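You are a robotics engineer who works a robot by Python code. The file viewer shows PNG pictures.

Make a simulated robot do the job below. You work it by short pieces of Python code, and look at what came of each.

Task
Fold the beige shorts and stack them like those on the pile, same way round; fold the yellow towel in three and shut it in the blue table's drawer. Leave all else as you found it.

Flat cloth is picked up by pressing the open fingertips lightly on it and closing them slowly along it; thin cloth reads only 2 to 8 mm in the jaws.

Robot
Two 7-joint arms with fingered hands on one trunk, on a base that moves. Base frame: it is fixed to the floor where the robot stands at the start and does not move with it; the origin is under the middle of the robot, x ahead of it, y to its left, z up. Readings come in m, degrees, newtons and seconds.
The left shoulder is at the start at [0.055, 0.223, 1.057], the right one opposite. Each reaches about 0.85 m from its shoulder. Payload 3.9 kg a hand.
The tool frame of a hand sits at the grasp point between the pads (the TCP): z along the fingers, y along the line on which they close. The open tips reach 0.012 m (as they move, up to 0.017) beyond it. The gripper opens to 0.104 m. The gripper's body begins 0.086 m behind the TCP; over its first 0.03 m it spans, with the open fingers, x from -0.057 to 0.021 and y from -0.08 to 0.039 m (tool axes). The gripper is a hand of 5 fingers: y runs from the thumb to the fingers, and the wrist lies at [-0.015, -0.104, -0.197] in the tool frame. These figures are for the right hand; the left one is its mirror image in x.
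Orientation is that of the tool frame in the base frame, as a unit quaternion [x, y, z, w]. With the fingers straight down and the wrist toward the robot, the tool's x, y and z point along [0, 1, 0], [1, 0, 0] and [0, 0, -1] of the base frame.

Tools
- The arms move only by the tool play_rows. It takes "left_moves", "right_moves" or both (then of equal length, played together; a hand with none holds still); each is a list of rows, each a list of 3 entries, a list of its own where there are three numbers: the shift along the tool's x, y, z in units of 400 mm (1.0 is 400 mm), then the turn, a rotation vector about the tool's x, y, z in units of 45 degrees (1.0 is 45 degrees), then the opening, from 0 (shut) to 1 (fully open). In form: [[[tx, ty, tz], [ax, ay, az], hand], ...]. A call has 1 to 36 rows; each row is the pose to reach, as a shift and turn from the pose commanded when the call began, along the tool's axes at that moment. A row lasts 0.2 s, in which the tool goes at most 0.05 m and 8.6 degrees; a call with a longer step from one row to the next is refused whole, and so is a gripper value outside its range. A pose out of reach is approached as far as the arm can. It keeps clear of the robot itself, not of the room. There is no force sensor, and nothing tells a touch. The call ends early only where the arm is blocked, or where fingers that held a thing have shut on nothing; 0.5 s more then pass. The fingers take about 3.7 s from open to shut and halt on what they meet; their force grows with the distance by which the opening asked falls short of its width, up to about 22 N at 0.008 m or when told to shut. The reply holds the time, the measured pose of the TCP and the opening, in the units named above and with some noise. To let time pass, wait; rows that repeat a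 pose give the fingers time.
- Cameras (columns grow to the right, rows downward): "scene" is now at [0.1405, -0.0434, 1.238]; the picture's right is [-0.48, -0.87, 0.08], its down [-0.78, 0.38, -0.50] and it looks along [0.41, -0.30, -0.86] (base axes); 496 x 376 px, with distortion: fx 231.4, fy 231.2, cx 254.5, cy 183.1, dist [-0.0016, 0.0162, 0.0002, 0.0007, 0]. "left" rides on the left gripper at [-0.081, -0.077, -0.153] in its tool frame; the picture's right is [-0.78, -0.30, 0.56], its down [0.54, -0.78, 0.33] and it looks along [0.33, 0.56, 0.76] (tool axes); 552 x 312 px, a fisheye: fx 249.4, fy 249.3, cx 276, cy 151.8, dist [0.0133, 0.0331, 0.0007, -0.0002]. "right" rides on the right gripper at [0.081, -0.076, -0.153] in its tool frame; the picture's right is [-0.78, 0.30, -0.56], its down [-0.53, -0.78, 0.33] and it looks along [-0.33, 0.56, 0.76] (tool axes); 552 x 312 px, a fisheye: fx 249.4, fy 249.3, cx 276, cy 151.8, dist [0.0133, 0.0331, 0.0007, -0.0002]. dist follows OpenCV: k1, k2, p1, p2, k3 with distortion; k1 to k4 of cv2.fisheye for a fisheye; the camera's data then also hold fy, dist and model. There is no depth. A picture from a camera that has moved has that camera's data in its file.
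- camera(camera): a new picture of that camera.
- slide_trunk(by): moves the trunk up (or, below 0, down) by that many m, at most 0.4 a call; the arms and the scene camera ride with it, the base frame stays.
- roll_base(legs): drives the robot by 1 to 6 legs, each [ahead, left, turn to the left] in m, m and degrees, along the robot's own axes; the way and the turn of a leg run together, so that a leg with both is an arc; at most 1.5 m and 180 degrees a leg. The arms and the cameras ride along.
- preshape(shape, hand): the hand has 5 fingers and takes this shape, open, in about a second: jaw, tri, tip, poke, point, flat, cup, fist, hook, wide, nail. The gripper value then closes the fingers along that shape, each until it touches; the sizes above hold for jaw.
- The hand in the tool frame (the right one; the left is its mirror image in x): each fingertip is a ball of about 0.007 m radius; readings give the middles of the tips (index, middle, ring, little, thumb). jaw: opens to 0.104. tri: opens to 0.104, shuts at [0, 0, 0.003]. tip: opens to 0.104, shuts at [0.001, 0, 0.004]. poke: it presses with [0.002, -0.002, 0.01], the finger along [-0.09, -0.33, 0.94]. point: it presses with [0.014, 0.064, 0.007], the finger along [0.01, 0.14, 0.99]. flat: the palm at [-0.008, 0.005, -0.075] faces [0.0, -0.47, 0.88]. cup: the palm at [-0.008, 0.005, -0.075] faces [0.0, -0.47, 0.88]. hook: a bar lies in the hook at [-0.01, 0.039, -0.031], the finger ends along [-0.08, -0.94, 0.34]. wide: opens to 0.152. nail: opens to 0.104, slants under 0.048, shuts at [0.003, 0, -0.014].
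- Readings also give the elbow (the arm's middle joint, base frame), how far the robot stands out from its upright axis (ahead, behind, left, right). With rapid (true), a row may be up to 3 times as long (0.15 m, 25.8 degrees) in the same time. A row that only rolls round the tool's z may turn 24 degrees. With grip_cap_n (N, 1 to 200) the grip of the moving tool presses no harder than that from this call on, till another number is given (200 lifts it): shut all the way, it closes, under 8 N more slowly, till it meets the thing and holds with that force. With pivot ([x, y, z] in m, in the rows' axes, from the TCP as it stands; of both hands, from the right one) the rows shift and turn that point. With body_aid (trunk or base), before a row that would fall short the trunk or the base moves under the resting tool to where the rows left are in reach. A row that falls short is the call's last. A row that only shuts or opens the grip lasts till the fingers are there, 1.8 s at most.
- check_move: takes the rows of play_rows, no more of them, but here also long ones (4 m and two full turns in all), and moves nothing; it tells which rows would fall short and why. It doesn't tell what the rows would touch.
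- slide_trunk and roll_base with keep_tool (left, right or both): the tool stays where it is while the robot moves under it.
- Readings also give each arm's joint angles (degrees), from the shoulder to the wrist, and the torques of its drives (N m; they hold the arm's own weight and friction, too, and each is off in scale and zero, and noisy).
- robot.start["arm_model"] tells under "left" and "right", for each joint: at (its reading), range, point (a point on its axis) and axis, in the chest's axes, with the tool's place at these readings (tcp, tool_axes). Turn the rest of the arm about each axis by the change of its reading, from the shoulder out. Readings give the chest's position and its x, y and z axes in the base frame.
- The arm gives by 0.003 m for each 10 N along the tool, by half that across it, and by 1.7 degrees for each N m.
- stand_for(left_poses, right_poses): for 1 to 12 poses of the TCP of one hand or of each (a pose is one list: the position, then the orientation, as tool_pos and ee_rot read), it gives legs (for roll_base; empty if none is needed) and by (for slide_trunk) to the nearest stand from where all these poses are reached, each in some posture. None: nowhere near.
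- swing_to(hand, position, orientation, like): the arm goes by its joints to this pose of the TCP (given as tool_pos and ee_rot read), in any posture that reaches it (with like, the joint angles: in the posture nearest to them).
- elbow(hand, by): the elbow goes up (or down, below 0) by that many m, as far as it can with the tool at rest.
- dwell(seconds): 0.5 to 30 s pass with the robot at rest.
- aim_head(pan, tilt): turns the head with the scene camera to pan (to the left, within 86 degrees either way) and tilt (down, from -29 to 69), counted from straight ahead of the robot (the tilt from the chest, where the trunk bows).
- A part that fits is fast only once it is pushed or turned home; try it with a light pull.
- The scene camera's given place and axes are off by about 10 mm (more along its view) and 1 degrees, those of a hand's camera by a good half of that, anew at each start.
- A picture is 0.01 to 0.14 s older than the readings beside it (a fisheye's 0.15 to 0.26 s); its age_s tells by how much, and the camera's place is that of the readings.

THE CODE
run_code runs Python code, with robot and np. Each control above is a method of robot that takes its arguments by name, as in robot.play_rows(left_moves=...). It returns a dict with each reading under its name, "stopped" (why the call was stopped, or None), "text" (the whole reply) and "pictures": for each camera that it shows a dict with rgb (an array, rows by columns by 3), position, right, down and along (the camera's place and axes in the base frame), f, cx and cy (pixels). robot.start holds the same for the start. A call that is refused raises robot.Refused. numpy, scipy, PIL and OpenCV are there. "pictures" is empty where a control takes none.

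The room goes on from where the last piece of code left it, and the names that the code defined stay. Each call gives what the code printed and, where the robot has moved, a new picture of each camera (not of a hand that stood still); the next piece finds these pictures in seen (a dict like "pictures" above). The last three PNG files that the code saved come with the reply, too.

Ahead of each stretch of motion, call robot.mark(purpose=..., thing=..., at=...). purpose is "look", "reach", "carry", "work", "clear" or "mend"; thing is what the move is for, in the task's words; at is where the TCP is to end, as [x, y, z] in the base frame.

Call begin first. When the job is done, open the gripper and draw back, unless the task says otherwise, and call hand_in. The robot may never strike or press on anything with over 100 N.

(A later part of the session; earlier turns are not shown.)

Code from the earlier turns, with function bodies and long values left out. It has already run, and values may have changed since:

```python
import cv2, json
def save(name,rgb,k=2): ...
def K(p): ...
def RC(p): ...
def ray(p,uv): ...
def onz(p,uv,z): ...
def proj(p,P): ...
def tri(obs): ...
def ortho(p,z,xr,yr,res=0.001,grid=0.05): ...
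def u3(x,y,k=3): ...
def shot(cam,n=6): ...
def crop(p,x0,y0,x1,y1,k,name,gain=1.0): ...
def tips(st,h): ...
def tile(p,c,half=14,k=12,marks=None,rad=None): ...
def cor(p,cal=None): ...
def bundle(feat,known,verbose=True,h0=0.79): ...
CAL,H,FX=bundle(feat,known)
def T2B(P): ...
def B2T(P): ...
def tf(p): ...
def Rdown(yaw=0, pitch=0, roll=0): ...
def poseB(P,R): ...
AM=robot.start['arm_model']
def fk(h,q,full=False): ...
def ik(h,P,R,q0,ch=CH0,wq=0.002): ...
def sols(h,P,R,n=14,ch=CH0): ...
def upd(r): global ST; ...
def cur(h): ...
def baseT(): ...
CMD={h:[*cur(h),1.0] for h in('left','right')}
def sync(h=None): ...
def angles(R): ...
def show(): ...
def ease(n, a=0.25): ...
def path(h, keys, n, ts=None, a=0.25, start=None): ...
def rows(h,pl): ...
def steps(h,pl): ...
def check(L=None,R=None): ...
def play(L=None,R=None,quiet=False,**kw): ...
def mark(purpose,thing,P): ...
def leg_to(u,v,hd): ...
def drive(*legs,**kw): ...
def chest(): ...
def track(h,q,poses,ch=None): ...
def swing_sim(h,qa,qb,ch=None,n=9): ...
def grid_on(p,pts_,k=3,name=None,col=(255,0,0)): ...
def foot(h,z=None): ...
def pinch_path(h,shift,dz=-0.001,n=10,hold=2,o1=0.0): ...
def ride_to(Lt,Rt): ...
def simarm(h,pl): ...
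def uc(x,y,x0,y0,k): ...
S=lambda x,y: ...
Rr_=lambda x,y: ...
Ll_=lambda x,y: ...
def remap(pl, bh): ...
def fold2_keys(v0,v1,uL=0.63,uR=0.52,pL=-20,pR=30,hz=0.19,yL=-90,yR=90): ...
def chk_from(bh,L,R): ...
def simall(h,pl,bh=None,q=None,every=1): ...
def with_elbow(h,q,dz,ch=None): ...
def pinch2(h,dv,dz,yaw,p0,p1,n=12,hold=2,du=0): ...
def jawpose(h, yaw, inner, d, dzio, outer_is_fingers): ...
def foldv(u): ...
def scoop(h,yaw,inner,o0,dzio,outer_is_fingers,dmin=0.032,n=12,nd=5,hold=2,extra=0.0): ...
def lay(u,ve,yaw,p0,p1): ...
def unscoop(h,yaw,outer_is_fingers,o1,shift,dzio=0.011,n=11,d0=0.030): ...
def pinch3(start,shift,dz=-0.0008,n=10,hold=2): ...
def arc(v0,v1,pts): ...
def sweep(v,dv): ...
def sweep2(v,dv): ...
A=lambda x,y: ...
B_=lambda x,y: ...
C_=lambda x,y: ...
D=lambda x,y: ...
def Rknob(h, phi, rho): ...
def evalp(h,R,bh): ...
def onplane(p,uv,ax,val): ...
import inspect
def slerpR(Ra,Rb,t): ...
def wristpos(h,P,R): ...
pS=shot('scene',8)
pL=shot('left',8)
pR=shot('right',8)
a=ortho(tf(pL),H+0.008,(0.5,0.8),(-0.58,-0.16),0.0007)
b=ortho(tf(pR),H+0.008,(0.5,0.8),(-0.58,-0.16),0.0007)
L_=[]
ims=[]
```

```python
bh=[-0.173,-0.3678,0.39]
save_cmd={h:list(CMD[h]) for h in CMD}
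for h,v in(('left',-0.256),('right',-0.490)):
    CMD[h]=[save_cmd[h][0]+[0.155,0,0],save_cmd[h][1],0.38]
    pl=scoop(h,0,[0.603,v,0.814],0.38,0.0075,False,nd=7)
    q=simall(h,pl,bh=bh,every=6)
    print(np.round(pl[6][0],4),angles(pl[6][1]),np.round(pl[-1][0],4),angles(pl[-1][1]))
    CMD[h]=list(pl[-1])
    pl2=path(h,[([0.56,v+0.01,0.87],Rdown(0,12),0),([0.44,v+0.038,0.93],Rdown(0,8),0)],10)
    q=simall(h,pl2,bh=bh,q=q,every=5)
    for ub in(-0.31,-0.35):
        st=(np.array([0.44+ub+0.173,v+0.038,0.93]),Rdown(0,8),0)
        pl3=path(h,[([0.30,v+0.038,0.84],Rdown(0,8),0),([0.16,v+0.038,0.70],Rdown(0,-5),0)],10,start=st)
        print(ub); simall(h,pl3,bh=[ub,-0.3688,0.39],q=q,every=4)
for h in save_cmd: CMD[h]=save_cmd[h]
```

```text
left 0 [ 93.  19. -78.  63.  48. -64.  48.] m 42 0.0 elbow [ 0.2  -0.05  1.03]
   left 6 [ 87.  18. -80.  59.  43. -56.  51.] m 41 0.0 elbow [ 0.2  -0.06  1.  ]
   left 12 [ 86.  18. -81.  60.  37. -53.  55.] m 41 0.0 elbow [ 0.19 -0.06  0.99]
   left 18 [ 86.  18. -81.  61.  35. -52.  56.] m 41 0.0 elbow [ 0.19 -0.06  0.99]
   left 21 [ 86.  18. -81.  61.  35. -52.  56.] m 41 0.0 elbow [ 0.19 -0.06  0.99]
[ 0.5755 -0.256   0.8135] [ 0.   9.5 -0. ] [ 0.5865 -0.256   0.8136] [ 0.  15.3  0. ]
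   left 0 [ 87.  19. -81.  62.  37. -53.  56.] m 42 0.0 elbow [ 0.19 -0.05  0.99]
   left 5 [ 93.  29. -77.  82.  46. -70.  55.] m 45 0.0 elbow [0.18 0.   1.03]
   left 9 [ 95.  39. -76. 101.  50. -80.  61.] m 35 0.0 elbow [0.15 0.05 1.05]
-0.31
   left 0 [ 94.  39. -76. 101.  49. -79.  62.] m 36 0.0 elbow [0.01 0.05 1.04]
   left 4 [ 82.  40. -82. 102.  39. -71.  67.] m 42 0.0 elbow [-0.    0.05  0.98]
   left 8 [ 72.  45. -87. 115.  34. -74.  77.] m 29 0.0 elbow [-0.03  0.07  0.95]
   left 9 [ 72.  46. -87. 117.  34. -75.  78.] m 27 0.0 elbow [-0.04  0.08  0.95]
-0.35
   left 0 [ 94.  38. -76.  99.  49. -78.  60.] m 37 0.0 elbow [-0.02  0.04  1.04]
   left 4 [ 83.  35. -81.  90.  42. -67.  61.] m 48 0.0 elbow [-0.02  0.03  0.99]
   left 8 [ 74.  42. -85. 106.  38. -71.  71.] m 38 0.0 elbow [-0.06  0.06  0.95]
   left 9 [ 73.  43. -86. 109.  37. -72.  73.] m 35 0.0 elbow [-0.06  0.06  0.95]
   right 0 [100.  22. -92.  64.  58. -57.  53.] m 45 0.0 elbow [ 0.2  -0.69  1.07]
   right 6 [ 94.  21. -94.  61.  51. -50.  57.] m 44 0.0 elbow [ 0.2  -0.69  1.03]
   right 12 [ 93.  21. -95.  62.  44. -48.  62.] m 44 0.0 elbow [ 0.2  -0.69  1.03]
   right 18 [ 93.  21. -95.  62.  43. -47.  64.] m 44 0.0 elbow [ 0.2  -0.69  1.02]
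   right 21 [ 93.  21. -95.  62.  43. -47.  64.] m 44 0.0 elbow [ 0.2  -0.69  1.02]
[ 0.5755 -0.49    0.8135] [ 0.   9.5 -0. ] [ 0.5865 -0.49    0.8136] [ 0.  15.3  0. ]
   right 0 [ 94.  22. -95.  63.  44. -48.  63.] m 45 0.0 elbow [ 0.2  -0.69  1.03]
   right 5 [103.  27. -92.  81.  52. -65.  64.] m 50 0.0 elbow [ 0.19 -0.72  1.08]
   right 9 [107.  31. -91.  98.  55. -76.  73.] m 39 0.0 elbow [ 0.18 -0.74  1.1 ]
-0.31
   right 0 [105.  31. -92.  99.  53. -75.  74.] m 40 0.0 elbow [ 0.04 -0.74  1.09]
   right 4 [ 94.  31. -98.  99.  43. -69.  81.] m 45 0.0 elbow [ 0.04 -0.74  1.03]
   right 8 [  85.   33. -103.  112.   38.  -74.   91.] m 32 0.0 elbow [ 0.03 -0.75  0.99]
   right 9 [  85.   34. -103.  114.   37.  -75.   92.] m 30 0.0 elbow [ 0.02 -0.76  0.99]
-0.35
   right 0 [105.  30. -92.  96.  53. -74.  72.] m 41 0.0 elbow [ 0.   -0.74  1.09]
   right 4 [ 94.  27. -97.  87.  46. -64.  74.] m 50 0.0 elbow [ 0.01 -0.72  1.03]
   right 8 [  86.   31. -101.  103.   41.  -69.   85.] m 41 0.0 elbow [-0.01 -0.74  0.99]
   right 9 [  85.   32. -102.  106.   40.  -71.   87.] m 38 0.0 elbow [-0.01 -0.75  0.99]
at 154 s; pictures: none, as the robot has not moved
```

```python
print(AM['left']['range'])
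save_cmd={h:list(CMD[h]) for h in CMD}
for ub in(-0.215,-0.235):
  bh=[ub,-0.368,0.39]; print('=====',ub)
  for h,v in(('left',-0.256),('right',-0.490)):
    CMD[h]=[save_cmd[h][0]+[ub+0.3276,0,0],save_cmd[h][1],0.38]
    pl=scoop(h,0,[0.603,v,0.814],0.38,0.0075,False,nd=7)
    q=simall(h,pl,bh=bh,every=6)
    CMD[h]=list(pl[-1])
    pl2=path(h,[([0.56,v+0.01,0.86],Rdown(0,14),0),([0.44,v+0.038,0.89],Rdown(0,14),0),([0.31,v+0.038,0.87],Rdown(0,12),0),([0.29,v+0.038,0.82],Rdown(0,10),0),([0.16,v+0.038,0.70],Rdown(0,-3),0)],20)
    q=simall(h,pl2,bh=bh,q=q,every=4)
for h in save_cmd: CMD[h]=save_cmd[h]
```

```text
[[-66.0, 170.0], [-23.0, 147.0], [-147.0, 147.0], [2.0, 144.0], [-164.0, 164.0], [-115.0, 115.0], [-172.0, 172.0]]
===== -0.215
   left 0 [ 93.  19. -78.  62.  48. -63.  48.] m 42 0.0 elbow [ 0.16 -0.06  1.03]
   left 6 [ 89.   8. -78.  38.  49. -49.  39.] m 31 0.0 elbow [ 0.16 -0.11  1.01]
   left 12 [ 88.   9. -80.  40.  43. -45.  44.] m 32 0.0 elbow [ 0.16 -0.11  1.  ]
   left 18 [ 88.  10. -80.  41.  42. -44.  46.] m 33 0.0 elbow [ 0.16 -0.11  1.  ]
   left 21 [ 88.  10. -80.  41.  42. -44.  46.] m 33 0.0 elbow [ 0.16 -0.11  1.  ]
   left 0 [ 88.  11. -80.  43.  42. -46.  46.] m 34 0.0 elbow [ 0.16 -0.1   1.  ]
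   left 4 [ 91.  27. -79.  75.  41. -62.  55.] m 50 0.0 elbow [ 0.14 -0.01  1.02]
   left 8 [ 89.  44. -78. 114.  38. -79.  71.] m 30 0.0 elbow [0.09 0.07 1.02]
   left 12 [ 80.  48. -84. 127.  30. -82.  80.] m 17 0.0 elbow [0.06 0.09 0.98]
   left 16 [ 70.  50. -90. 132.  24. -83.  87.] m 12 0.0 elbow [0.04 0.09 0.95]
   left 19 [ 66.  50. -92. 135.  21. -84.  89.] m 9 0.0 elbow [0.03 0.1  0.94]
   right 0 [100.  22. -92.  63.  58. -57.  52.] m 45 0.0 elbow [ 0.16 -0.69  1.07]
   right 6 [ 93.  12. -92.  40.  59. -45.  43.] m 35 0.0 elbow [ 0.17 -0.63  1.03]
   right 12 [ 93.  12. -94.  42.  53. -41.  50.] m 35 0.0 elbow [ 0.17 -0.64  1.02]
   right 18 [ 92.  13. -94.  43.  51. -40.  51.] m 36 0.0 elbow [ 0.17 -0.64  1.02]
   right 21 [ 92.  13. -94.  43.  51. -40.  51.] m 36 0.0 elbow [ 0.17 -0.64  1.02]
   right 0 [ 93.  14. -94.  45.  51. -42.  52.] m 37 0.0 elbow [ 0.17 -0.65  1.03]
   right 4 [100.  23. -94.  73.  47. -58.  65.] m 46 0.0 elbow [ 0.15 -0.7   1.06]
   right 8 [102.  34. -94. 111.  41. -78.  84.] m 33 0.0 elbow [ 0.13 -0.76  1.07]
   right 12 [  94.   36. -100.  123.   33.  -83.   95.] m 21 0.0 elbow [ 0.12 -0.77  1.03]
   right 16 [  84.   35. -106.  128.   28.  -86.  102.] m 16 0.0 elbow [ 0.11 -0.76  0.98]
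   right 19 [  81.   35. -108.  131.   26.  -88.  105.] m 13 0.0 elbow [ 0.11 -0.76  0.97]
===== -0.235
   left 0 [ 93.  18. -78.  61.  48. -63.  47.] m 41 0.0 elbow [ 0.14 -0.06  1.03]
   left 6 [ 91.  -1. -75.  18.  54. -43.  27.] m 16 0.0 elbow [ 0.15 -0.17  1.02]
   left 12 [ 89.   1. -78.  22.  50. -39.  33.] m 20 0.0 elbow [ 0.15 -0.15  1.01]
   left 18 [ 89.   2. -78.  24.  48. -38.  36.] m 22 0.0 elbow [ 0.15 -0.15  1.01]
   left 21 [ 89.   2. -78.  24.  48. -38.  36.] m 22 0.0 elbow [ 0.15 -0.15  1.01]
   left 0 [ 89.   4. -78.  28.  47. -41.  37.] m 26 0.0 elbow [ 0.15 -0.14  1.01]
   left 4 [ 92.  24. -79.  68.  43. -59.  52.] m 47 0.0 elbow [ 0.13 -0.03  1.02]
   left 8 [ 89.  42. -78. 110.  39. -77.  69.] m 34 0.0 elbow [0.07 0.06 1.02]
   left 12 [ 80.  47. -83. 123.  31. -80.  78.] m 21 0.0 elbow [0.05 0.08 0.98]
   left 16 [ 71.  49. -89. 128.  26. -81.  85.] m 16 0.0 elbow [0.02 0.09 0.95]
   left 19 [ 67.  50. -91. 132.  24. -82.  87.] m 12 0.0 elbow [0.01 0.09 0.94]
   right 0 [100.  22. -92.  62.  58. -57.  52.] m 45 0.0 elbow [ 0.14 -0.69  1.07]
   right 6 [ 92.   4. -89.  24.  65. -42.  31.] m 22 0.0 elbow [ 0.15 -0.59  1.02]
   right 12 [ 92.   5. -91.  27.  60. -37.  38.] m 25 0.0 elbow [ 0.15 -0.6   1.02]
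   right 18 [ 92.   6. -92.  29.  58. -36.  40.] m 27 0.0 elbow [ 0.15 -0.6   1.02]
   right 21 [ 92.   6. -92.  29.  58. -36.  40.] m 27 0.0 elbow [ 0.15 -0.6   1.02]
   right 0 [ 93.   7. -92.  32.  57. -38.  42.] m 30 0.0 elbow [ 0.15 -0.61  1.02]
   right 4 [100.  20. -94.  66.  49. -55.  61.] m 43 0.0 elbow [ 0.14 -0.68  1.06]
   right 8 [102.  33. -94. 107.  42. -75.  82.] m 37 0.0 elbow [ 0.11 -0.75  1.07]
   right 12 [ 94.  36. -99. 119.  34. -80.  93.] m 25 0.0 elbow [ 0.1  -0.76  1.03]
   right 16 [  85.   35. -105.  125.   30.  -83.  100.] m 19 0.0 elbow [ 0.09 -0.76  0.99]
   right 19 [  82.   35. -107.  128.   28.  -85.  103.] m 16 0.0 elbow [ 0.09 -0.76  0.97]
at 154 s; pictures: none, as the robot has not moved
```

```python
mark('reach','yellow towel',[0.5755,-0.256,0.8135])
drive([0.135,0,0])
pL=shot('left',6); pR=shot('right',6)
ims=[]
for h,p,v in(('left',pL,-0.256),('right',pR,-0.490)):
    ims.append(ortho(tf(p),H+0.008,(0.5,0.8),(-0.58,-0.16),0.0007))
save('o.png',np.vstack(ims),1)
```

```text
t 155.7 stopped None base [-0.1914 -0.3704  0.1918] trunk [-0.183, 0.209] out [0.79, 0.42, 0.39, 0.4]
left [ 0.5418 -0.2568  0.8855] [-0.3  8.1  0.2] err [0. 0. 0.] open 0.0403 elbow [ 0.1739 -0.0515  1.034 ] q [93.6, 19.9, -77.7, 64.2, 48.5, -64.5, 48.2] tq [23.9, 0.21, 8.31, 0.65, -0.72, 0.5, -0.01]
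    tips [[-0.0058, 0.0272, 0.0034], [0.0109, 0.0271, 0.0025], [0.0276, 0.0285, 0.0001], [0.0435, 0.0286, -0.012], [0.0005, -0.0284, 0.0031]] low [0.8789 0.8799 0.8825 0.8945 0.8714]
right [ 0.5428 -0.4908  0.8857] [ 0.2  8.  -0.1] err [0. 0. 0.] open 0.0394 elbow [ 0.1726 -0.6967  1.07  ] q [101.1, 22.3, -92.1, 64.9, 57.9, -58.3, 52.8] tq [18.65, 0.81, 5.36, -0.44, -0.6, 0.55, -0.05]
    tips [[0.0059, 0.027, 0.0036], [-0.0111, 0.0272, 0.0044], [-0.0281, 0.0282, -0.0002], [-0.0424, 0.0299, -0.0121], [0.0004, -0.0264, 0.0031]] low [0.8789 0.8781 0.8829 0.8949 0.872 ]
at 156 s; pictures: scene, right, left, o.png
```

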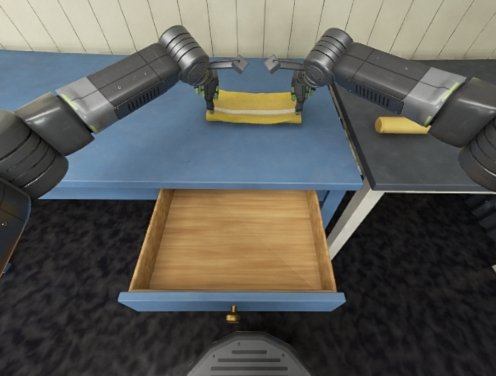

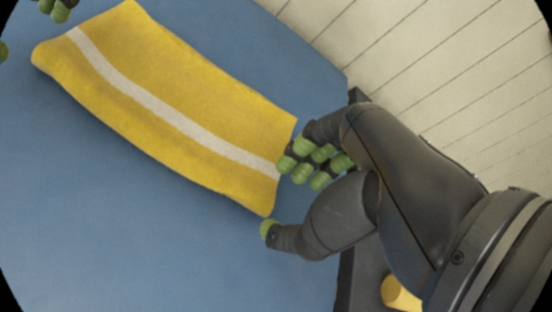

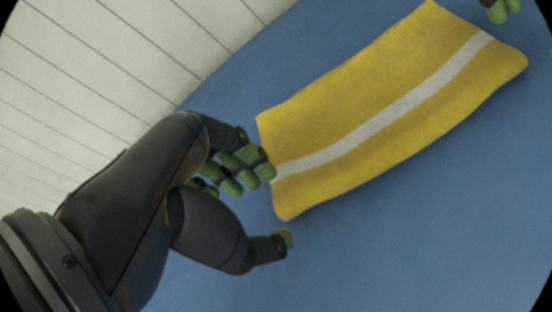

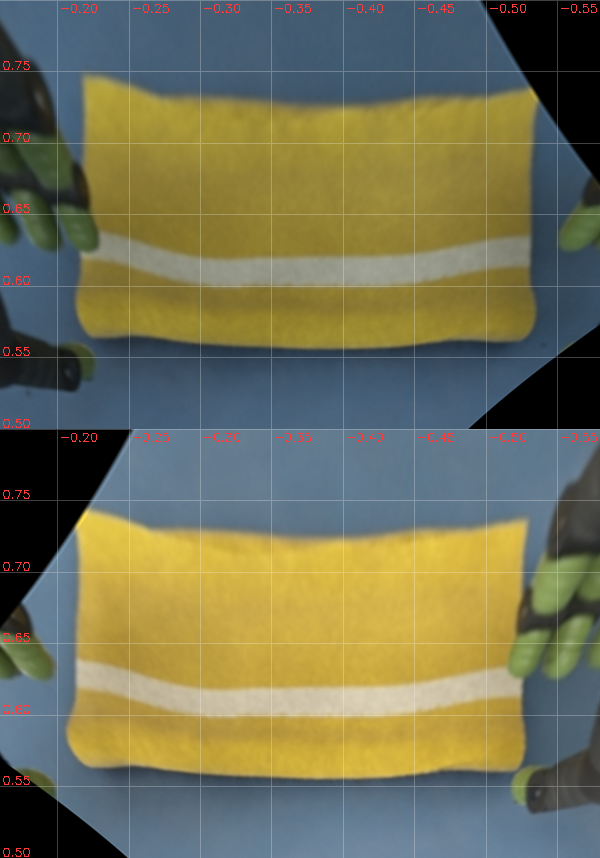

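```python
sL=scoop('left',0,[0.605,-0.256,0.814],0.38,0.0075,False,nd=7)
sR=scoop('right',0,[0.603,-0.490,0.814],0.38,0.0075,False,nd=7)
if check(sL,sR):
    play(sL,sR)
    qL=shot('left',4); qR=shot('right',4); qS=shot('scene',4)
    crop(qS,180,70,330,150,6,'s.png',1.0)
    crop(qL,200,60,440,280,3,'l.png',1.3); crop(qR,110,60,350,280,3,'r.png',1.0)
```

```text
check: ['every row is in reach'] [[0.014, 1.094], [0.014, 1.094]]
t 160.9 stopped None base [-0.1914 -0.3705  0.1918] trunk [-0.183, 0.209] out [0.83, 0.42, 0.36, 0.37]
left [ 0.5889 -0.2574  0.8166] [-0.3 15.5 -0. ] err [ 0.4 -1.4  3. ] open 0.0106 elbow [ 0.1759 -0.0827  0.993 ] q [86.5, 14.3, -78.7, 50.9, 38.0, -48.4, 50.1] tq [20.08, 1.33, 5.49, 0.57, -0.24, -0.21, -0.08]
    tips [[-0.0049, 0.013, 0.0044], [0.0116, 0.0126, 0.0028], [0.0281, 0.0088, 0.0011], [0.0423, 0.0099, -0.0122], [-0.0009, -0.0051, 0.001]] low [0.8088 0.8103 0.8109 0.824  0.8073]
right [ 0.5869 -0.4889  0.8168] [ 0.1 15.4  0.4] err [0.4 1.1 3.2] open 0.0082 elbow [ 0.1794 -0.6675  1.025 ] q [93.3, 17.0, -94.7, 53.2, 46.7, -43.8, 58.0] tq [15.25, 1.07, 2.88, -0.56, -0.07, -0.22, -0.13]
    tips [[0.0061, 0.0114, 0.0044], [-0.0118, 0.0124, 0.0039], [-0.0275, 0.0074, 0.0011], [-0.042, 0.0079, -0.0124], [0.001, -0.0071, 0.0004]] low [0.8086 0.8093 0.8105 0.8236 0.8075]
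at 161 s; pictures: scene, right, left, s.png, l.png, r.png
```

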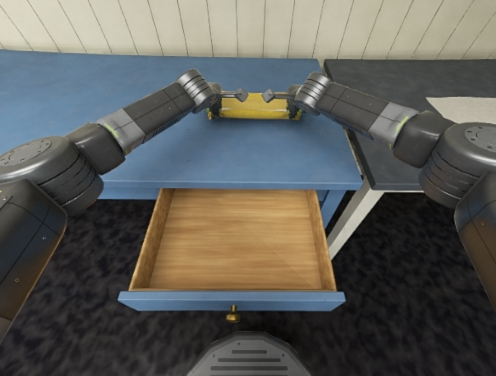

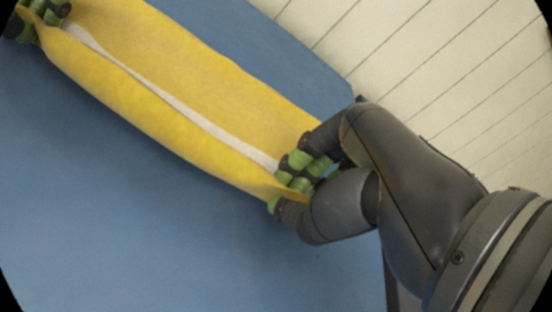

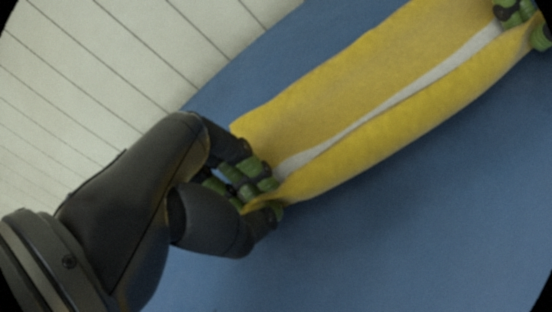

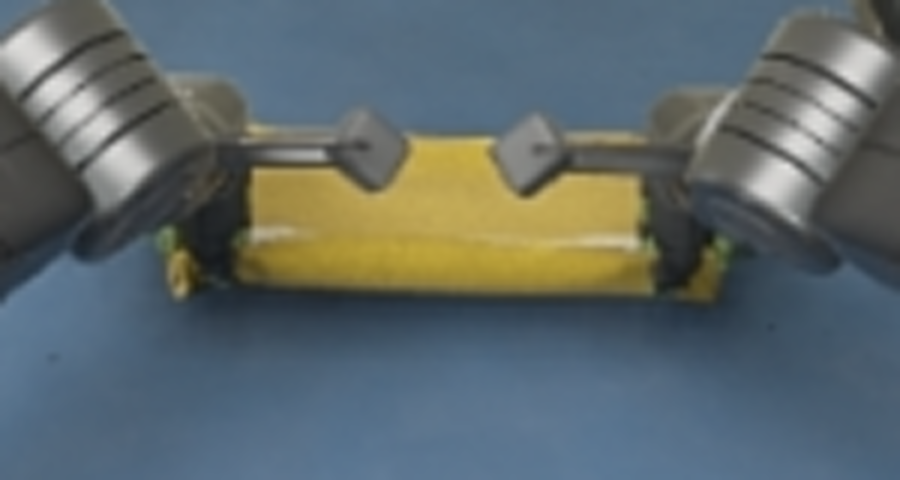

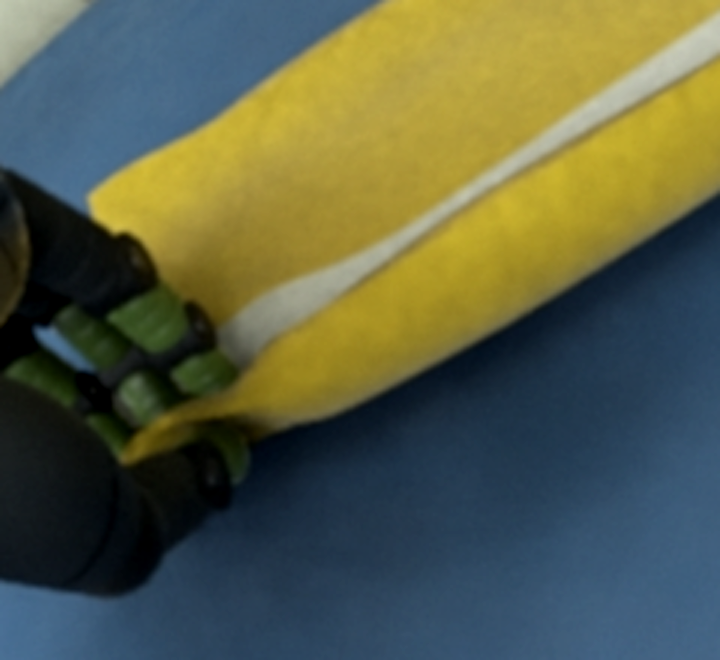

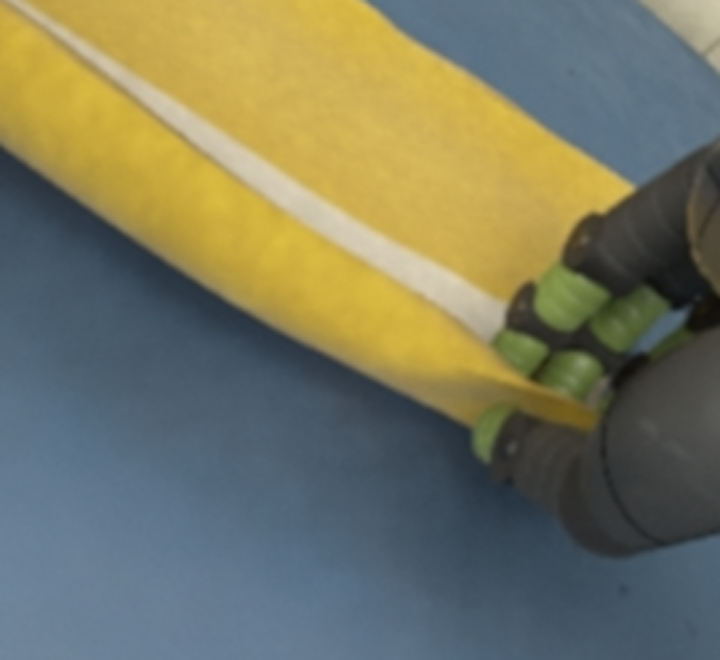

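```python
cL=path('left',[([0.575,-0.253,0.845],Rdown(0,15),0),([0.52,-0.237,0.915],Rdown(0,13),0),([0.425,-0.218,0.965],Rdown(0,10),0)],17)
cR=path('right',[([0.573,-0.488,0.845],Rdown(0,15),0),([0.52,-0.473,0.915],Rdown(0,13),0),([0.425,-0.454,0.965],Rdown(0,10),0)],17)
simall('left',cL,every=8); simall('right',cR,every=8)
if check(cL,cR):
    mark('carry','yellow towel',[0.165,-0.218,0.70])
    play(cL,cR)
    qL=shot('left',4); qR=shot('right',4); qS=shot('scene',4)
    crop(qS,150,40,350,200,5,'s.png',1.0)
```

```text
left 0 [ 87.  14. -79.  51.  38. -49.  50.] m 37 0.0 elbow [ 0.18 -0.08  0.99]
   left 8 [ 93.  27. -76.  77.  44. -67.  53.] m 48 0.0 elbow [ 0.16 -0.01  1.03]
   left 16 [ 97.  38. -73.  99.  51. -82.  58.] m 33 0.0 elbow [0.13 0.04 1.06]
   right 0 [ 93.  17. -95.  53.  47. -44.  58.] m 40 0.0 elbow [ 0.18 -0.67  1.03]
   right 8 [103.  25. -92.  76.  51. -62.  62.] m 48 0.0 elbow [ 0.17 -0.71  1.08]
   right 16 [110.  31. -90.  97.  56. -76.  71.] m 39 0.0 elbow [ 0.15 -0.74  1.11]
check: ['every row is in reach'] [[0.017, 0.456], [0.017, 0.454]]
t 164.8 stopped None base [-0.1914 -0.3705  0.1918] trunk [-0.183, 0.209] out [0.66, 0.42, 0.48, 0.44]
left [ 0.4246 -0.218   0.9646] [ 0.  10.  -0.1] err [-0.4  0.  -0.4] open 0.0059 elbow [0.129  0.0431 1.058 ] q [97.2, 38.2, -72.9, 100.0, 50.9, -81.5, 58.8] tq [20.1, 0.79, 9.51, -0.36, -0.96, 0.21, 0.01]
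    tips [[-0.0066, 0.0133, 0.0053], [0.0111, 0.0108, 0.0046], [0.0268, 0.005, 0.001], [0.0427, 0.0067, -0.0118], [-0.0009, -0.0051, 0.001]] low [0.9547 0.9549 0.9574 0.9703 0.9557]
right [ 0.4252 -0.454   0.9644] [-0.1 10.1  0.2] err [ 0.2  0.  -0.6] open 0.0046 elbow [ 0.1494 -0.7396  1.113 ] q [109.1, 30.5, -89.2, 97.0, 55.6, -76.9, 70.7] tq [15.89, 0.22, 6.14, -1.41, -0.84, 0.11, -0.13]
    tips [[0.007, 0.0118, 0.0041], [-0.0104, 0.0103, 0.0043], [-0.0271, 0.0054, 0.0015], [-0.0415, 0.006, -0.0119], [0.0023, -0.0075, 0.0019]] low [0.9555 0.955  0.9568 0.9701 0.9542]
at 165 s; pictures: scene, right, left, s.png
```

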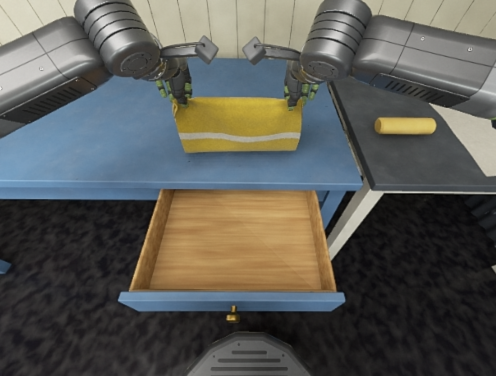

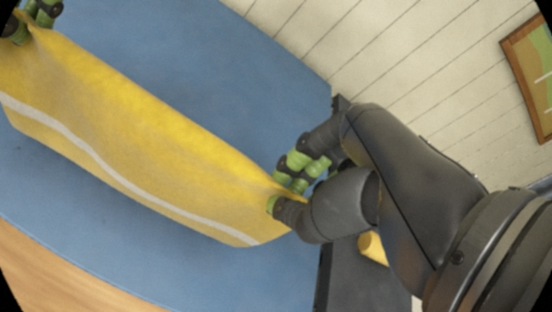

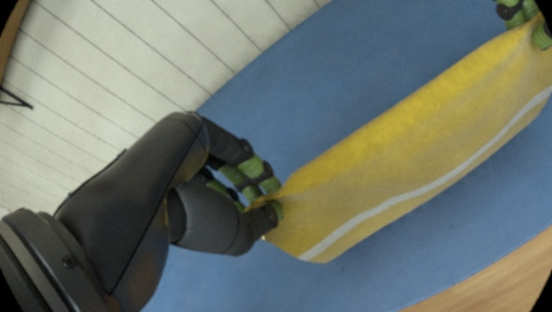

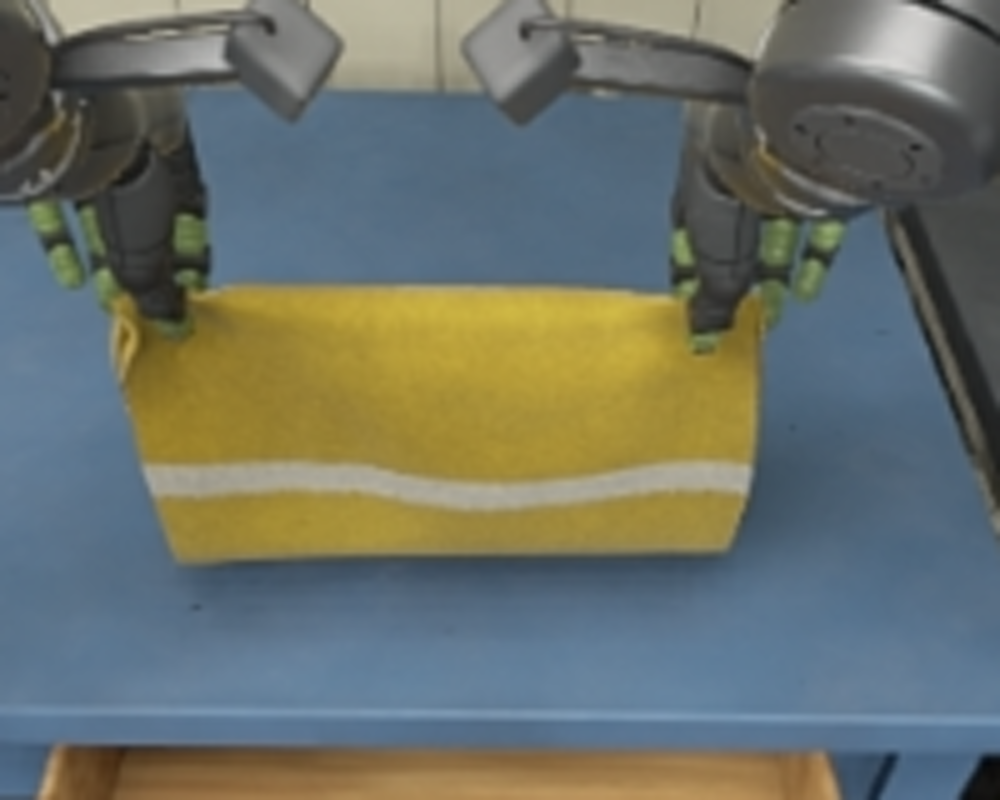

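```python
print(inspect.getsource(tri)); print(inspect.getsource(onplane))
def S(x,y): return (150+x/5-0.4,40+y/5-0.4)
tS_=tf(qS)
for nm,xy in dict(bl=(178,562),br=(728,552),sl=(146,480),sr=(753,478),top=(450,287)).items():
    o=[]
    for u in(0.43,0.445,0.46):
        P=onplane(tS_,S(*xy),[u,0,0],[1,0,0]); o.append(np.round(np.ravel(P),3))
    print(nm,o)
crop(qL,220,180,400,290,5,'l.png',1.3); crop(qR,160,170,340,280,5,'r.png',1.0)
```

```text
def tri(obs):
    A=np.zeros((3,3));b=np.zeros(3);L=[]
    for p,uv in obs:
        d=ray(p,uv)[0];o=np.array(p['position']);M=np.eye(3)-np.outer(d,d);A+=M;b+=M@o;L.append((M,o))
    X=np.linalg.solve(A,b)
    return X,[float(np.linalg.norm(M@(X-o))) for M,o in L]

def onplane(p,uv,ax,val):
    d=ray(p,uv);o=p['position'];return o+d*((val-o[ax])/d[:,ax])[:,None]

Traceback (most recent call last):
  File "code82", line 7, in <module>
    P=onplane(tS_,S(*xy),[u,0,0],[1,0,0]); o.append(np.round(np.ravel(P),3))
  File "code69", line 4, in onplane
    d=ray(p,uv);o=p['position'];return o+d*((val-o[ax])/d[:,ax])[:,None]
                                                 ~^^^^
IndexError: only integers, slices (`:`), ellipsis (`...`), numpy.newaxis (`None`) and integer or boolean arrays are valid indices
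at 165 s; pictures: none, as the robot has not moved
```

```python
for nm,xy in dict(bl=(178,562),br=(728,552),sl=(146,480),sr=(753,478),top=(450,287)).items():
    print(nm,[np.round(np.ravel(onplane(tS_,S(*xy),0,u)),3) for u in(0.42,0.435,0.45)])
crop(qL,220,180,400,290,5,'l.png',1.3); crop(qR,160,170,340,280,5,'r.png',1.0)
```

```text
bl [array([ 0.42 , -0.187,  0.814]), array([ 0.435, -0.181,  0.799]), array([ 0.45 , -0.175,  0.785])]
br [array([ 0.42 , -0.485,  0.828]), array([ 0.435, -0.488,  0.813]), array([ 0.45 , -0.492,  0.799])]
sl [array([ 0.42 , -0.183,  0.871]), array([ 0.435, -0.177,  0.858]), array([ 0.45 , -0.171,  0.846])]
sr [array([ 0.42 , -0.489,  0.879]), array([ 0.435, -0.493,  0.866]), array([ 0.45 , -0.497,  0.854])]
top [array([ 0.42 , -0.34 ,  0.982]), array([ 0.435, -0.339,  0.972]), array([ 0.45 , -0.338,  0.963])]
at 165 s; pictures: l.png, r.png
```

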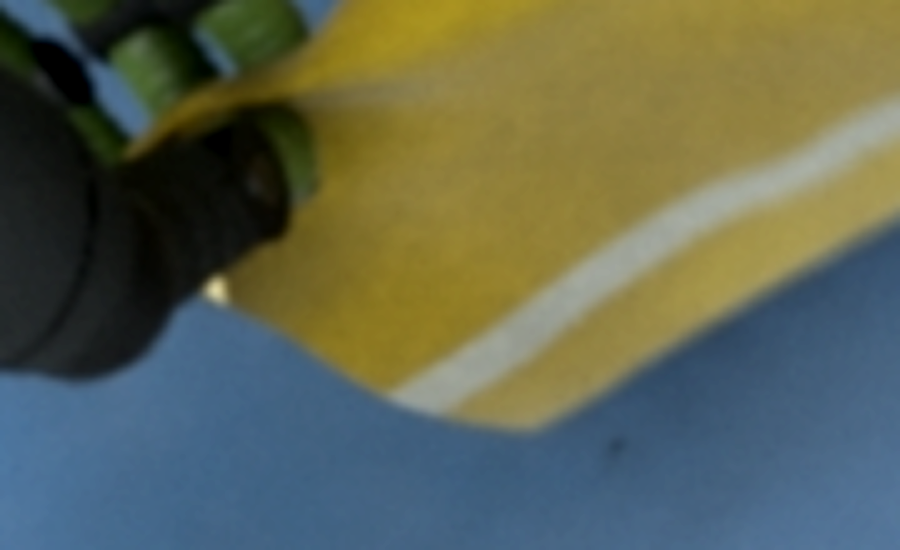

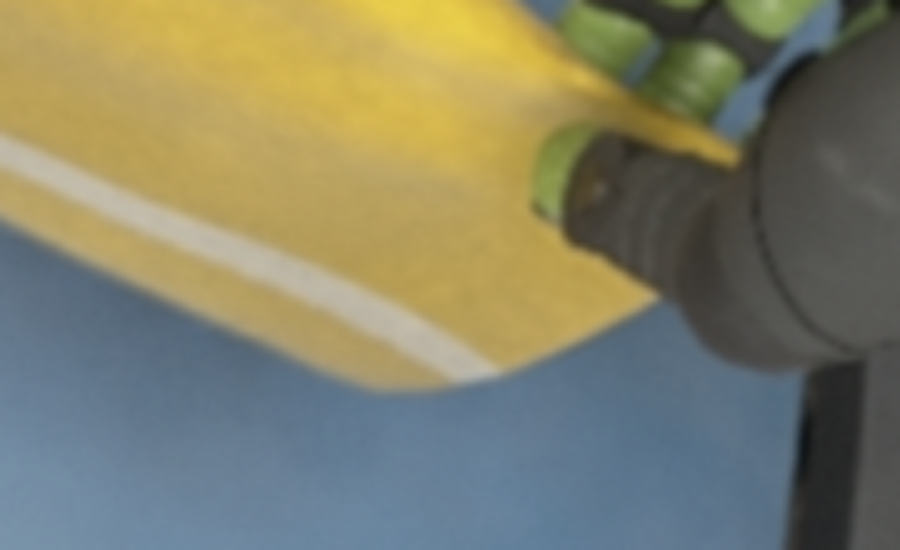

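```python
drive([-0.14,0,0])
qL=shot('left',4); qR=shot('right',4); qS=shot('scene',6)
crop(qS,130,40,350,270,4,'s.png',1.0)
```

```text
t 169.2 stopped None base [-0.3365 -0.368   0.2918] trunk [-0.184, 0.208] out [0.66, 0.42, 0.48, 0.43]
left [ 0.2847 -0.2167  0.9642] [ 0.2  9.9 -0.1] err [0. 0. 0.] open 0.0058 elbow [-0.0127  0.043   1.058 ] q [97.2, 38.2, -72.9, 99.9, 50.9, -81.4, 58.7] tq [19.63, 0.13, 9.4, -0.32, -0.97, 0.32, -0.07]
    tips [[-0.0066, 0.0133, 0.0053], [0.0111, 0.0108, 0.0046], [0.0268, 0.005, 0.001], [0.0427, 0.0067, -0.0118], [-0.0009, -0.0051, 0.001]] low [0.9543 0.9545 0.957  0.9699 0.9553]
right [ 0.2857 -0.4526  0.9644] [ 0.1 10.1  0.2] err [0. 0. 0.] open 0.0046 elbow [ 0.0108 -0.7394  1.113 ] q [109.1, 30.4, -89.2, 96.9, 55.6, -76.9, 70.7] tq [15.55, 0.29, 6.15, -1.33, -0.87, 0.13, -0.09]
    tips [[0.007, 0.0118, 0.0041], [-0.0109, 0.0102, 0.0044], [-0.0271, 0.0054, 0.0015], [-0.0415, 0.006, -0.0119], [0.0023, -0.0075, 0.0019]] low [0.9555 0.9548 0.9568 0.97   0.9542]
at 169 s; pictures: scene, right, left, s.png
```

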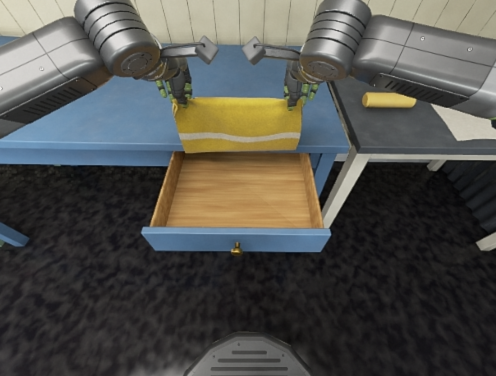

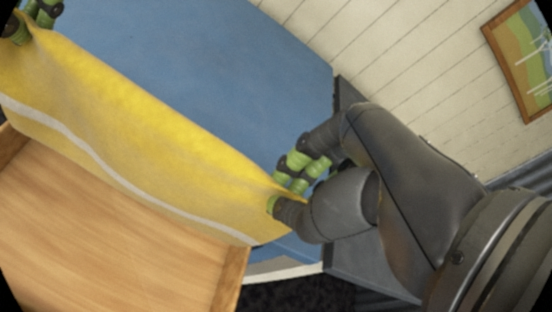

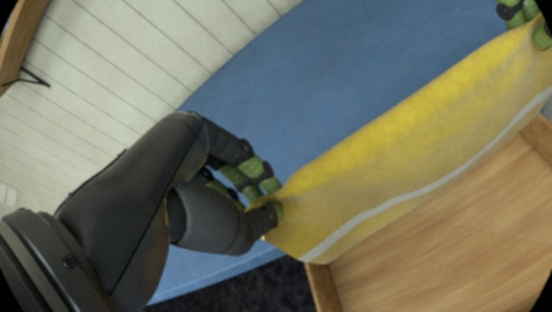

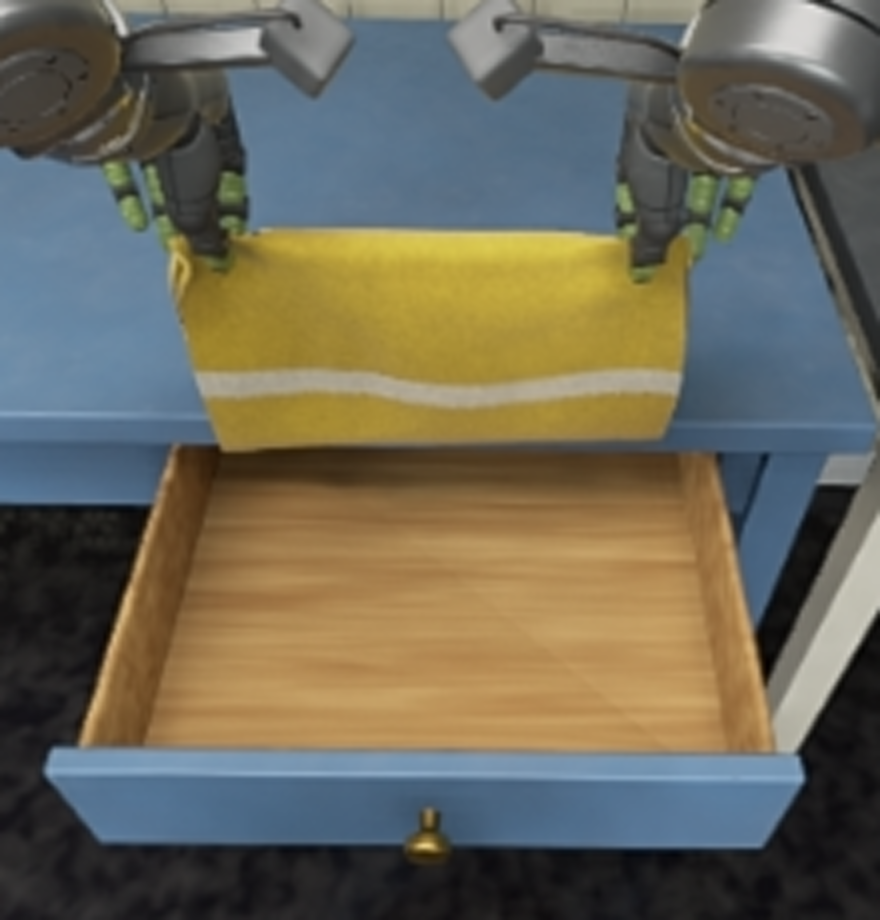

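```python
def vzview(p,u0,u1,vr,zr,res=0.0005):
    # mean picture over u of the rays, drawn in the v-z plane
    vs=np.arange(vr[1],vr[0],-res); zs=np.arange(zr[1],zr[0],-res); V,Z=np.meshgrid(vs,zs); acc=0;n=0
    for u in np.linspace(u0,u1,12):
        uv=np.nan_to_num(proj(p,np.c_[np.full(V.size,u),V.ravel(),Z.ravel()]),nan=-10).astype(np.float32)
        acc=acc+cv2.remap(np.ascontiguousarray(p['rgb']),uv[:,0].reshape(V.shape),uv[:,1].reshape(V.shape),cv2.INTER_CUBIC).astype(float); n+=1
    im=np.clip(acc/n,0,255).astype(np.uint8)
    for z in np.arange(0.66,0.781,0.02):
        r=int(round((zr[1]-z)/res)); cv2.line(im,(0,r),(12,r),(255,255,255),1); cv2.putText(im,'%.2f'%z,(14,r+4),0,0.35,(255,255,255),1)
    return im
out=[]
for vr in((-0.19,-0.09),(-0.58,-0.48)):
    a=vzview(tf(qL),0.25,0.28,vr,(0.65,0.79)); b=vzview(tf(qR),0.25,0.28,vr,(0.65,0.79)); c=vzview(tf(qS),0.25,0.30,vr,(0.65,0.79))
    mix=(a.astype(float)*0.5+b*0.3+c*0.3).clip(0,255).astype(np.uint8)
    out.append(np.hstack([a,b,c,mix]))
save('vz.png',np.vstack(out),1.4)
crop(qL,440,80,552,200,6,'l.png',1.4); crop(qR,0,80,112,200,6,'r.png',1.0)
```

```text
at 169 s; pictures: vz.png, l.png, r.png
```

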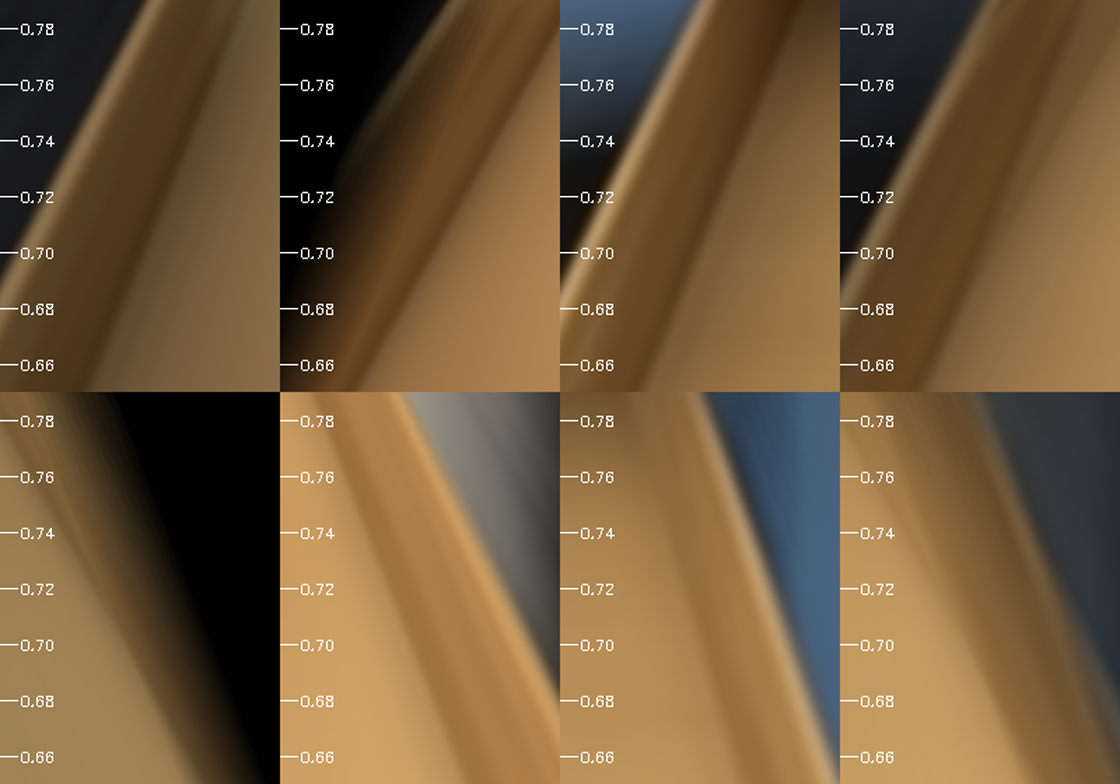

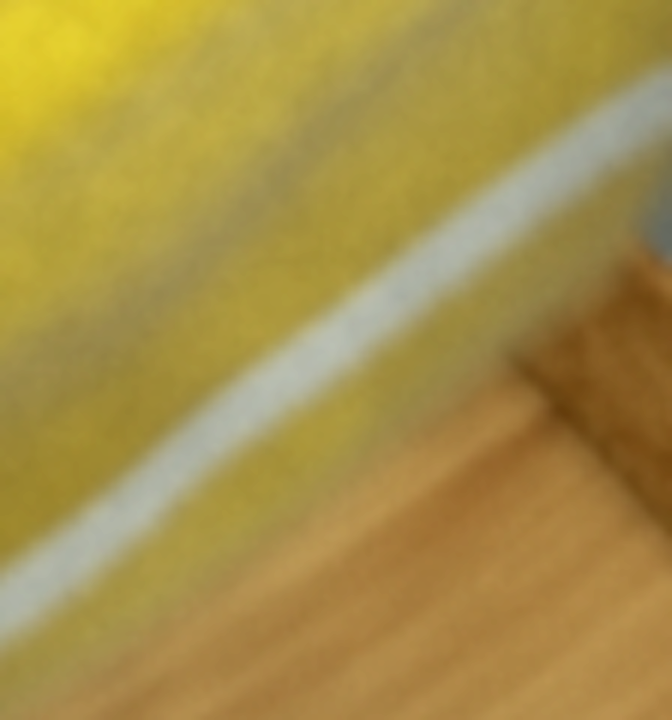

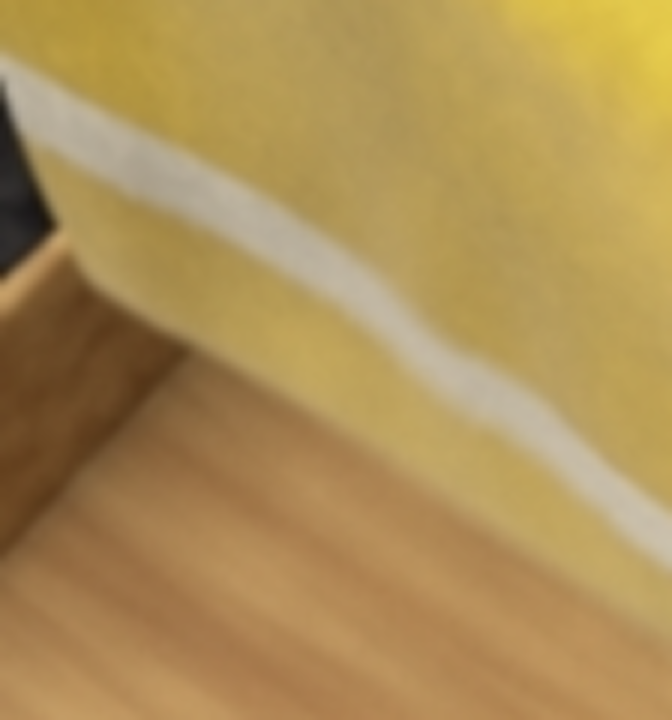

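```python
from scipy.ndimage import gaussian_filter
def hp(im):
    g=np.log(im.astype(float).sum(2)+5); return gaussian_filter(g,(1.5,8))-gaussian_filter(g,(10,12))
for nm,p,ur,vr in(('L',qL,(0.20,0.29),(-0.40,-0.18)),('R',qR,(0.20,0.29),(-0.49,-0.27))):
    o=[]
    for z in np.arange(0.66,0.705,0.003):
        a=ortho(tf(p),z,ur,vr,0.001,0); b=ortho(tf(qS),z,ur,vr,0.001,0)
        m=cv2.erode((a.sum(2)>30).astype(np.uint8),np.ones((21,21)))>0
        A=hp(a)[m];B=hp(b)[m]; o.append((round(z,3),round(float(np.corrcoef(A,B)[0,1]),2)))
    print(nm,o)
z=0.68
save('o.png',np.hstack([ortho(tf(p),z,(0.1,0.36),(-0.56,-0.11),0.0012) for p in(qL,qS,qR)]),1)
```

```text
L [(np.float64(0.66), 0.03), (np.float64(0.663), 0.21), (np.float64(0.666), 0.46), (np.float64(0.669), 0.73), (np.float64(0.672), 0.92), (np.float64(0.675), 0.93), (np.float64(0.678), 0.77), (np.float64(0.681), 0.55), (np.float64(0.684), 0.3), (np.float64(0.687), 0.08), (np.float64(0.69), -0.09), (np.float64(0.693), -0.22), (np.float64(0.696), -0.32), (np.float64(0.699), -0.39), (np.float64(0.702), -0.42)]
R [(np.float64(0.66), -0.02), (np.float64(0.663), -0.02), (np.float64(0.666), 0.06), (np.float64(0.669), 0.3), (np.float64(0.672), 0.63), (np.float64(0.675), 0.9), (np.float64(0.678), 0.93), (np.float64(0.681), 0.74), (np.float64(0.684), 0.42), (np.float64(0.687), 0.11), (np.float64(0.69), -0.06), (np.float64(0.693), -0.1), (np.float64(0.696), -0.06), (np.float64(0.699), -0.02), (np.float64(0.702), -0.02)]
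at 169 s; pictures: o.png
```

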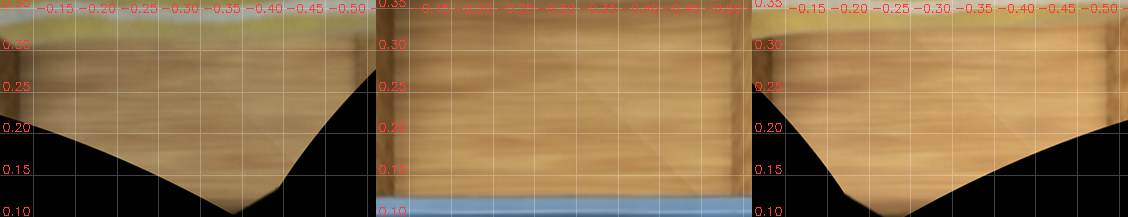

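```python
FZ=0.675
def toolview(p,h,x,res=0.0004):
    P,R=cur(h); ys=np.arange(-0.12,0.07,res); zs=np.arange(-0.16,0.03,res); Y,Z=np.meshgrid(ys,zs)
    W=P+np.c_[np.full(Y.size,x),Y.ravel(),Z.ravel()]@R.T
    uv=np.nan_to_num(proj(p,W),nan=-10).astype(np.float32)
    im=cv2.remap(np.ascontiguousarray(p['rgb']),uv[:,0].reshape(Y.shape),uv[:,1].reshape(Y.shape),cv2.INTER_CUBIC)
    for y in np.arange(-0.12,0.07,0.02):
        c=int((y+0.12)/res); cv2.line(im,(c,0),(c,im.shape[0]),(255,255,255),1); cv2.putText(im,'%.2f'%y,(c+2,12),0,0.35,(255,60,60),1)
    for z in np.arange(-0.16,0.03,0.02):
        r=int((z+0.16)/res); cv2.line(im,(0,r),(im.shape[1],r),(255,255,255),1); cv2.putText(im,'%.2f'%z,(2,r-2),0,0.35,(255,60,60),1)
    return im
save('t.png',np.hstack([toolview(tf(qR),'right',0.0),toolview(tf(qR),'right',-0.015)]),1)
```

```text
at 169 s; pictures: t.png
```

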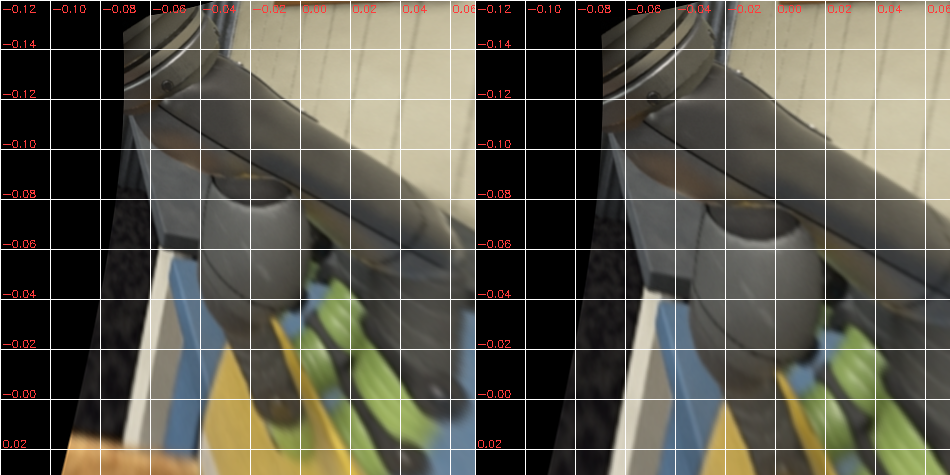

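```python
def lay(h,v):
    K=[([0.286,v,0.915],10),([0.300,v,0.862],10),([0.298,v,0.836],10),([0.274,v,0.818],9),([0.231,v,0.782],8),([0.192,v,0.740],6),([0.168,v,0.708],5),([0.160,v,0.694],4)]
    return path(h,[(P,Rdown(0,a),0) for P,a in K],30,a=0.15)
lL=lay('left',-0.216); lR=lay('right',-0.452)
simall('left',lL,every=10); simall('right',lR,every=10)
if check(lL,lR):
    mark('carry','yellow towel',[0.160,-0.216,0.694])
    play(lL,lR)
    qL=shot('left',4); qR=shot('right',4); qS=shot('scene',6)
    crop(qS,130,110,350,270,4,'s.png',1.0)
    save('o.png',np.vstack([ortho(tf(p),FZ+0.008,(0.07,0.38),(-0.56,-0.11),0.0008) for p in(qL,qR)]),1)
```

```text
left 0 [ 97.  38. -73. 100.  50. -81.  59.] m 34 0.0 elbow [-0.01  0.04  1.06]
   left 10 [ 86.  38. -79.  97.  39. -70.  64.] m 45 0.0 elbow [-0.02  0.04  1.  ]
   left 20 [ 76.  44. -83. 112.  29. -73.  75.] m 32 0.0 elbow [-0.05  0.07  0.96]
   left 29 [ 68.  45. -87. 116.  21. -72.  81.] m 28 0.0 elbow [-0.07  0.08  0.93]
   right 0 [109.  31. -89.  97.  55. -76.  71.] m 39 0.0 elbow [ 0.01 -0.74  1.11]
   right 10 [ 98.  30. -95.  95.  43. -68.  77.] m 47 0.0 elbow [ 0.02 -0.73  1.05]
   right 20 [  90.   33. -100.  109.   32.  -73.   90.] m 35 0.0 elbow [ 0.   -0.75  1.01]
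   right 29 [  82.   33. -104.  112.   24.  -74.   96.] m 32 0.0 elbow [-0.   -0.75  0.97]
check: ['every row is in reach'] [[0.014, 0.485], [0.014, 0.486]]
t 178.2 stopped None base [-0.3365 -0.368   0.2918] trunk [-0.184, 0.208] out [0.54, 0.42, 0.51, 0.45]
left [ 0.1608 -0.2165  0.695 ] [ 0.2  4.5 -0.3] err [ 0.8 -0.5  1. ] open 0.0056 elbow [-0.0729  0.0753  0.935 ] q [67.6, 45.6, -87.0, 115.7, 20.4, -71.6, 81.2] tq [13.38, 2.76, 7.11, 1.66, -0.29, -0.34, -0.08]
    tips [[-0.0056, 0.0117, 0.0033], [0.0111, 0.0108, 0.0046], [0.0268, 0.005, 0.001], [0.0427, 0.0067, -0.0118], [-0.0014, -0.0062, 0.0009]] low [0.6856 0.6842 0.6873 0.7001 0.6866]
right [ 0.1596 -0.4518  0.6953] [ 0.2  4.2 -0. ] err [-0.4  0.2  1.3] open 0.0042 elbow [-0.0056 -0.7531  0.975 ] q [82.3, 33.1, -104.6, 112.5, 24.5, -74.7, 96.6] tq [11.93, 2.02, 4.2, 1.99, -0.28, -0.22, -0.16]
    tips [[0.007, 0.0118, 0.0041], [-0.0109, 0.0088, 0.0044], [-0.028, 0.0046, 0.0019], [-0.043, 0.0052, -0.0121], [0.0023, -0.0075, 0.0019]] low [0.6851 0.6846 0.6867 0.7008 0.6859]
at 178 s; pictures: scene, right, left, s.png, o.png
```

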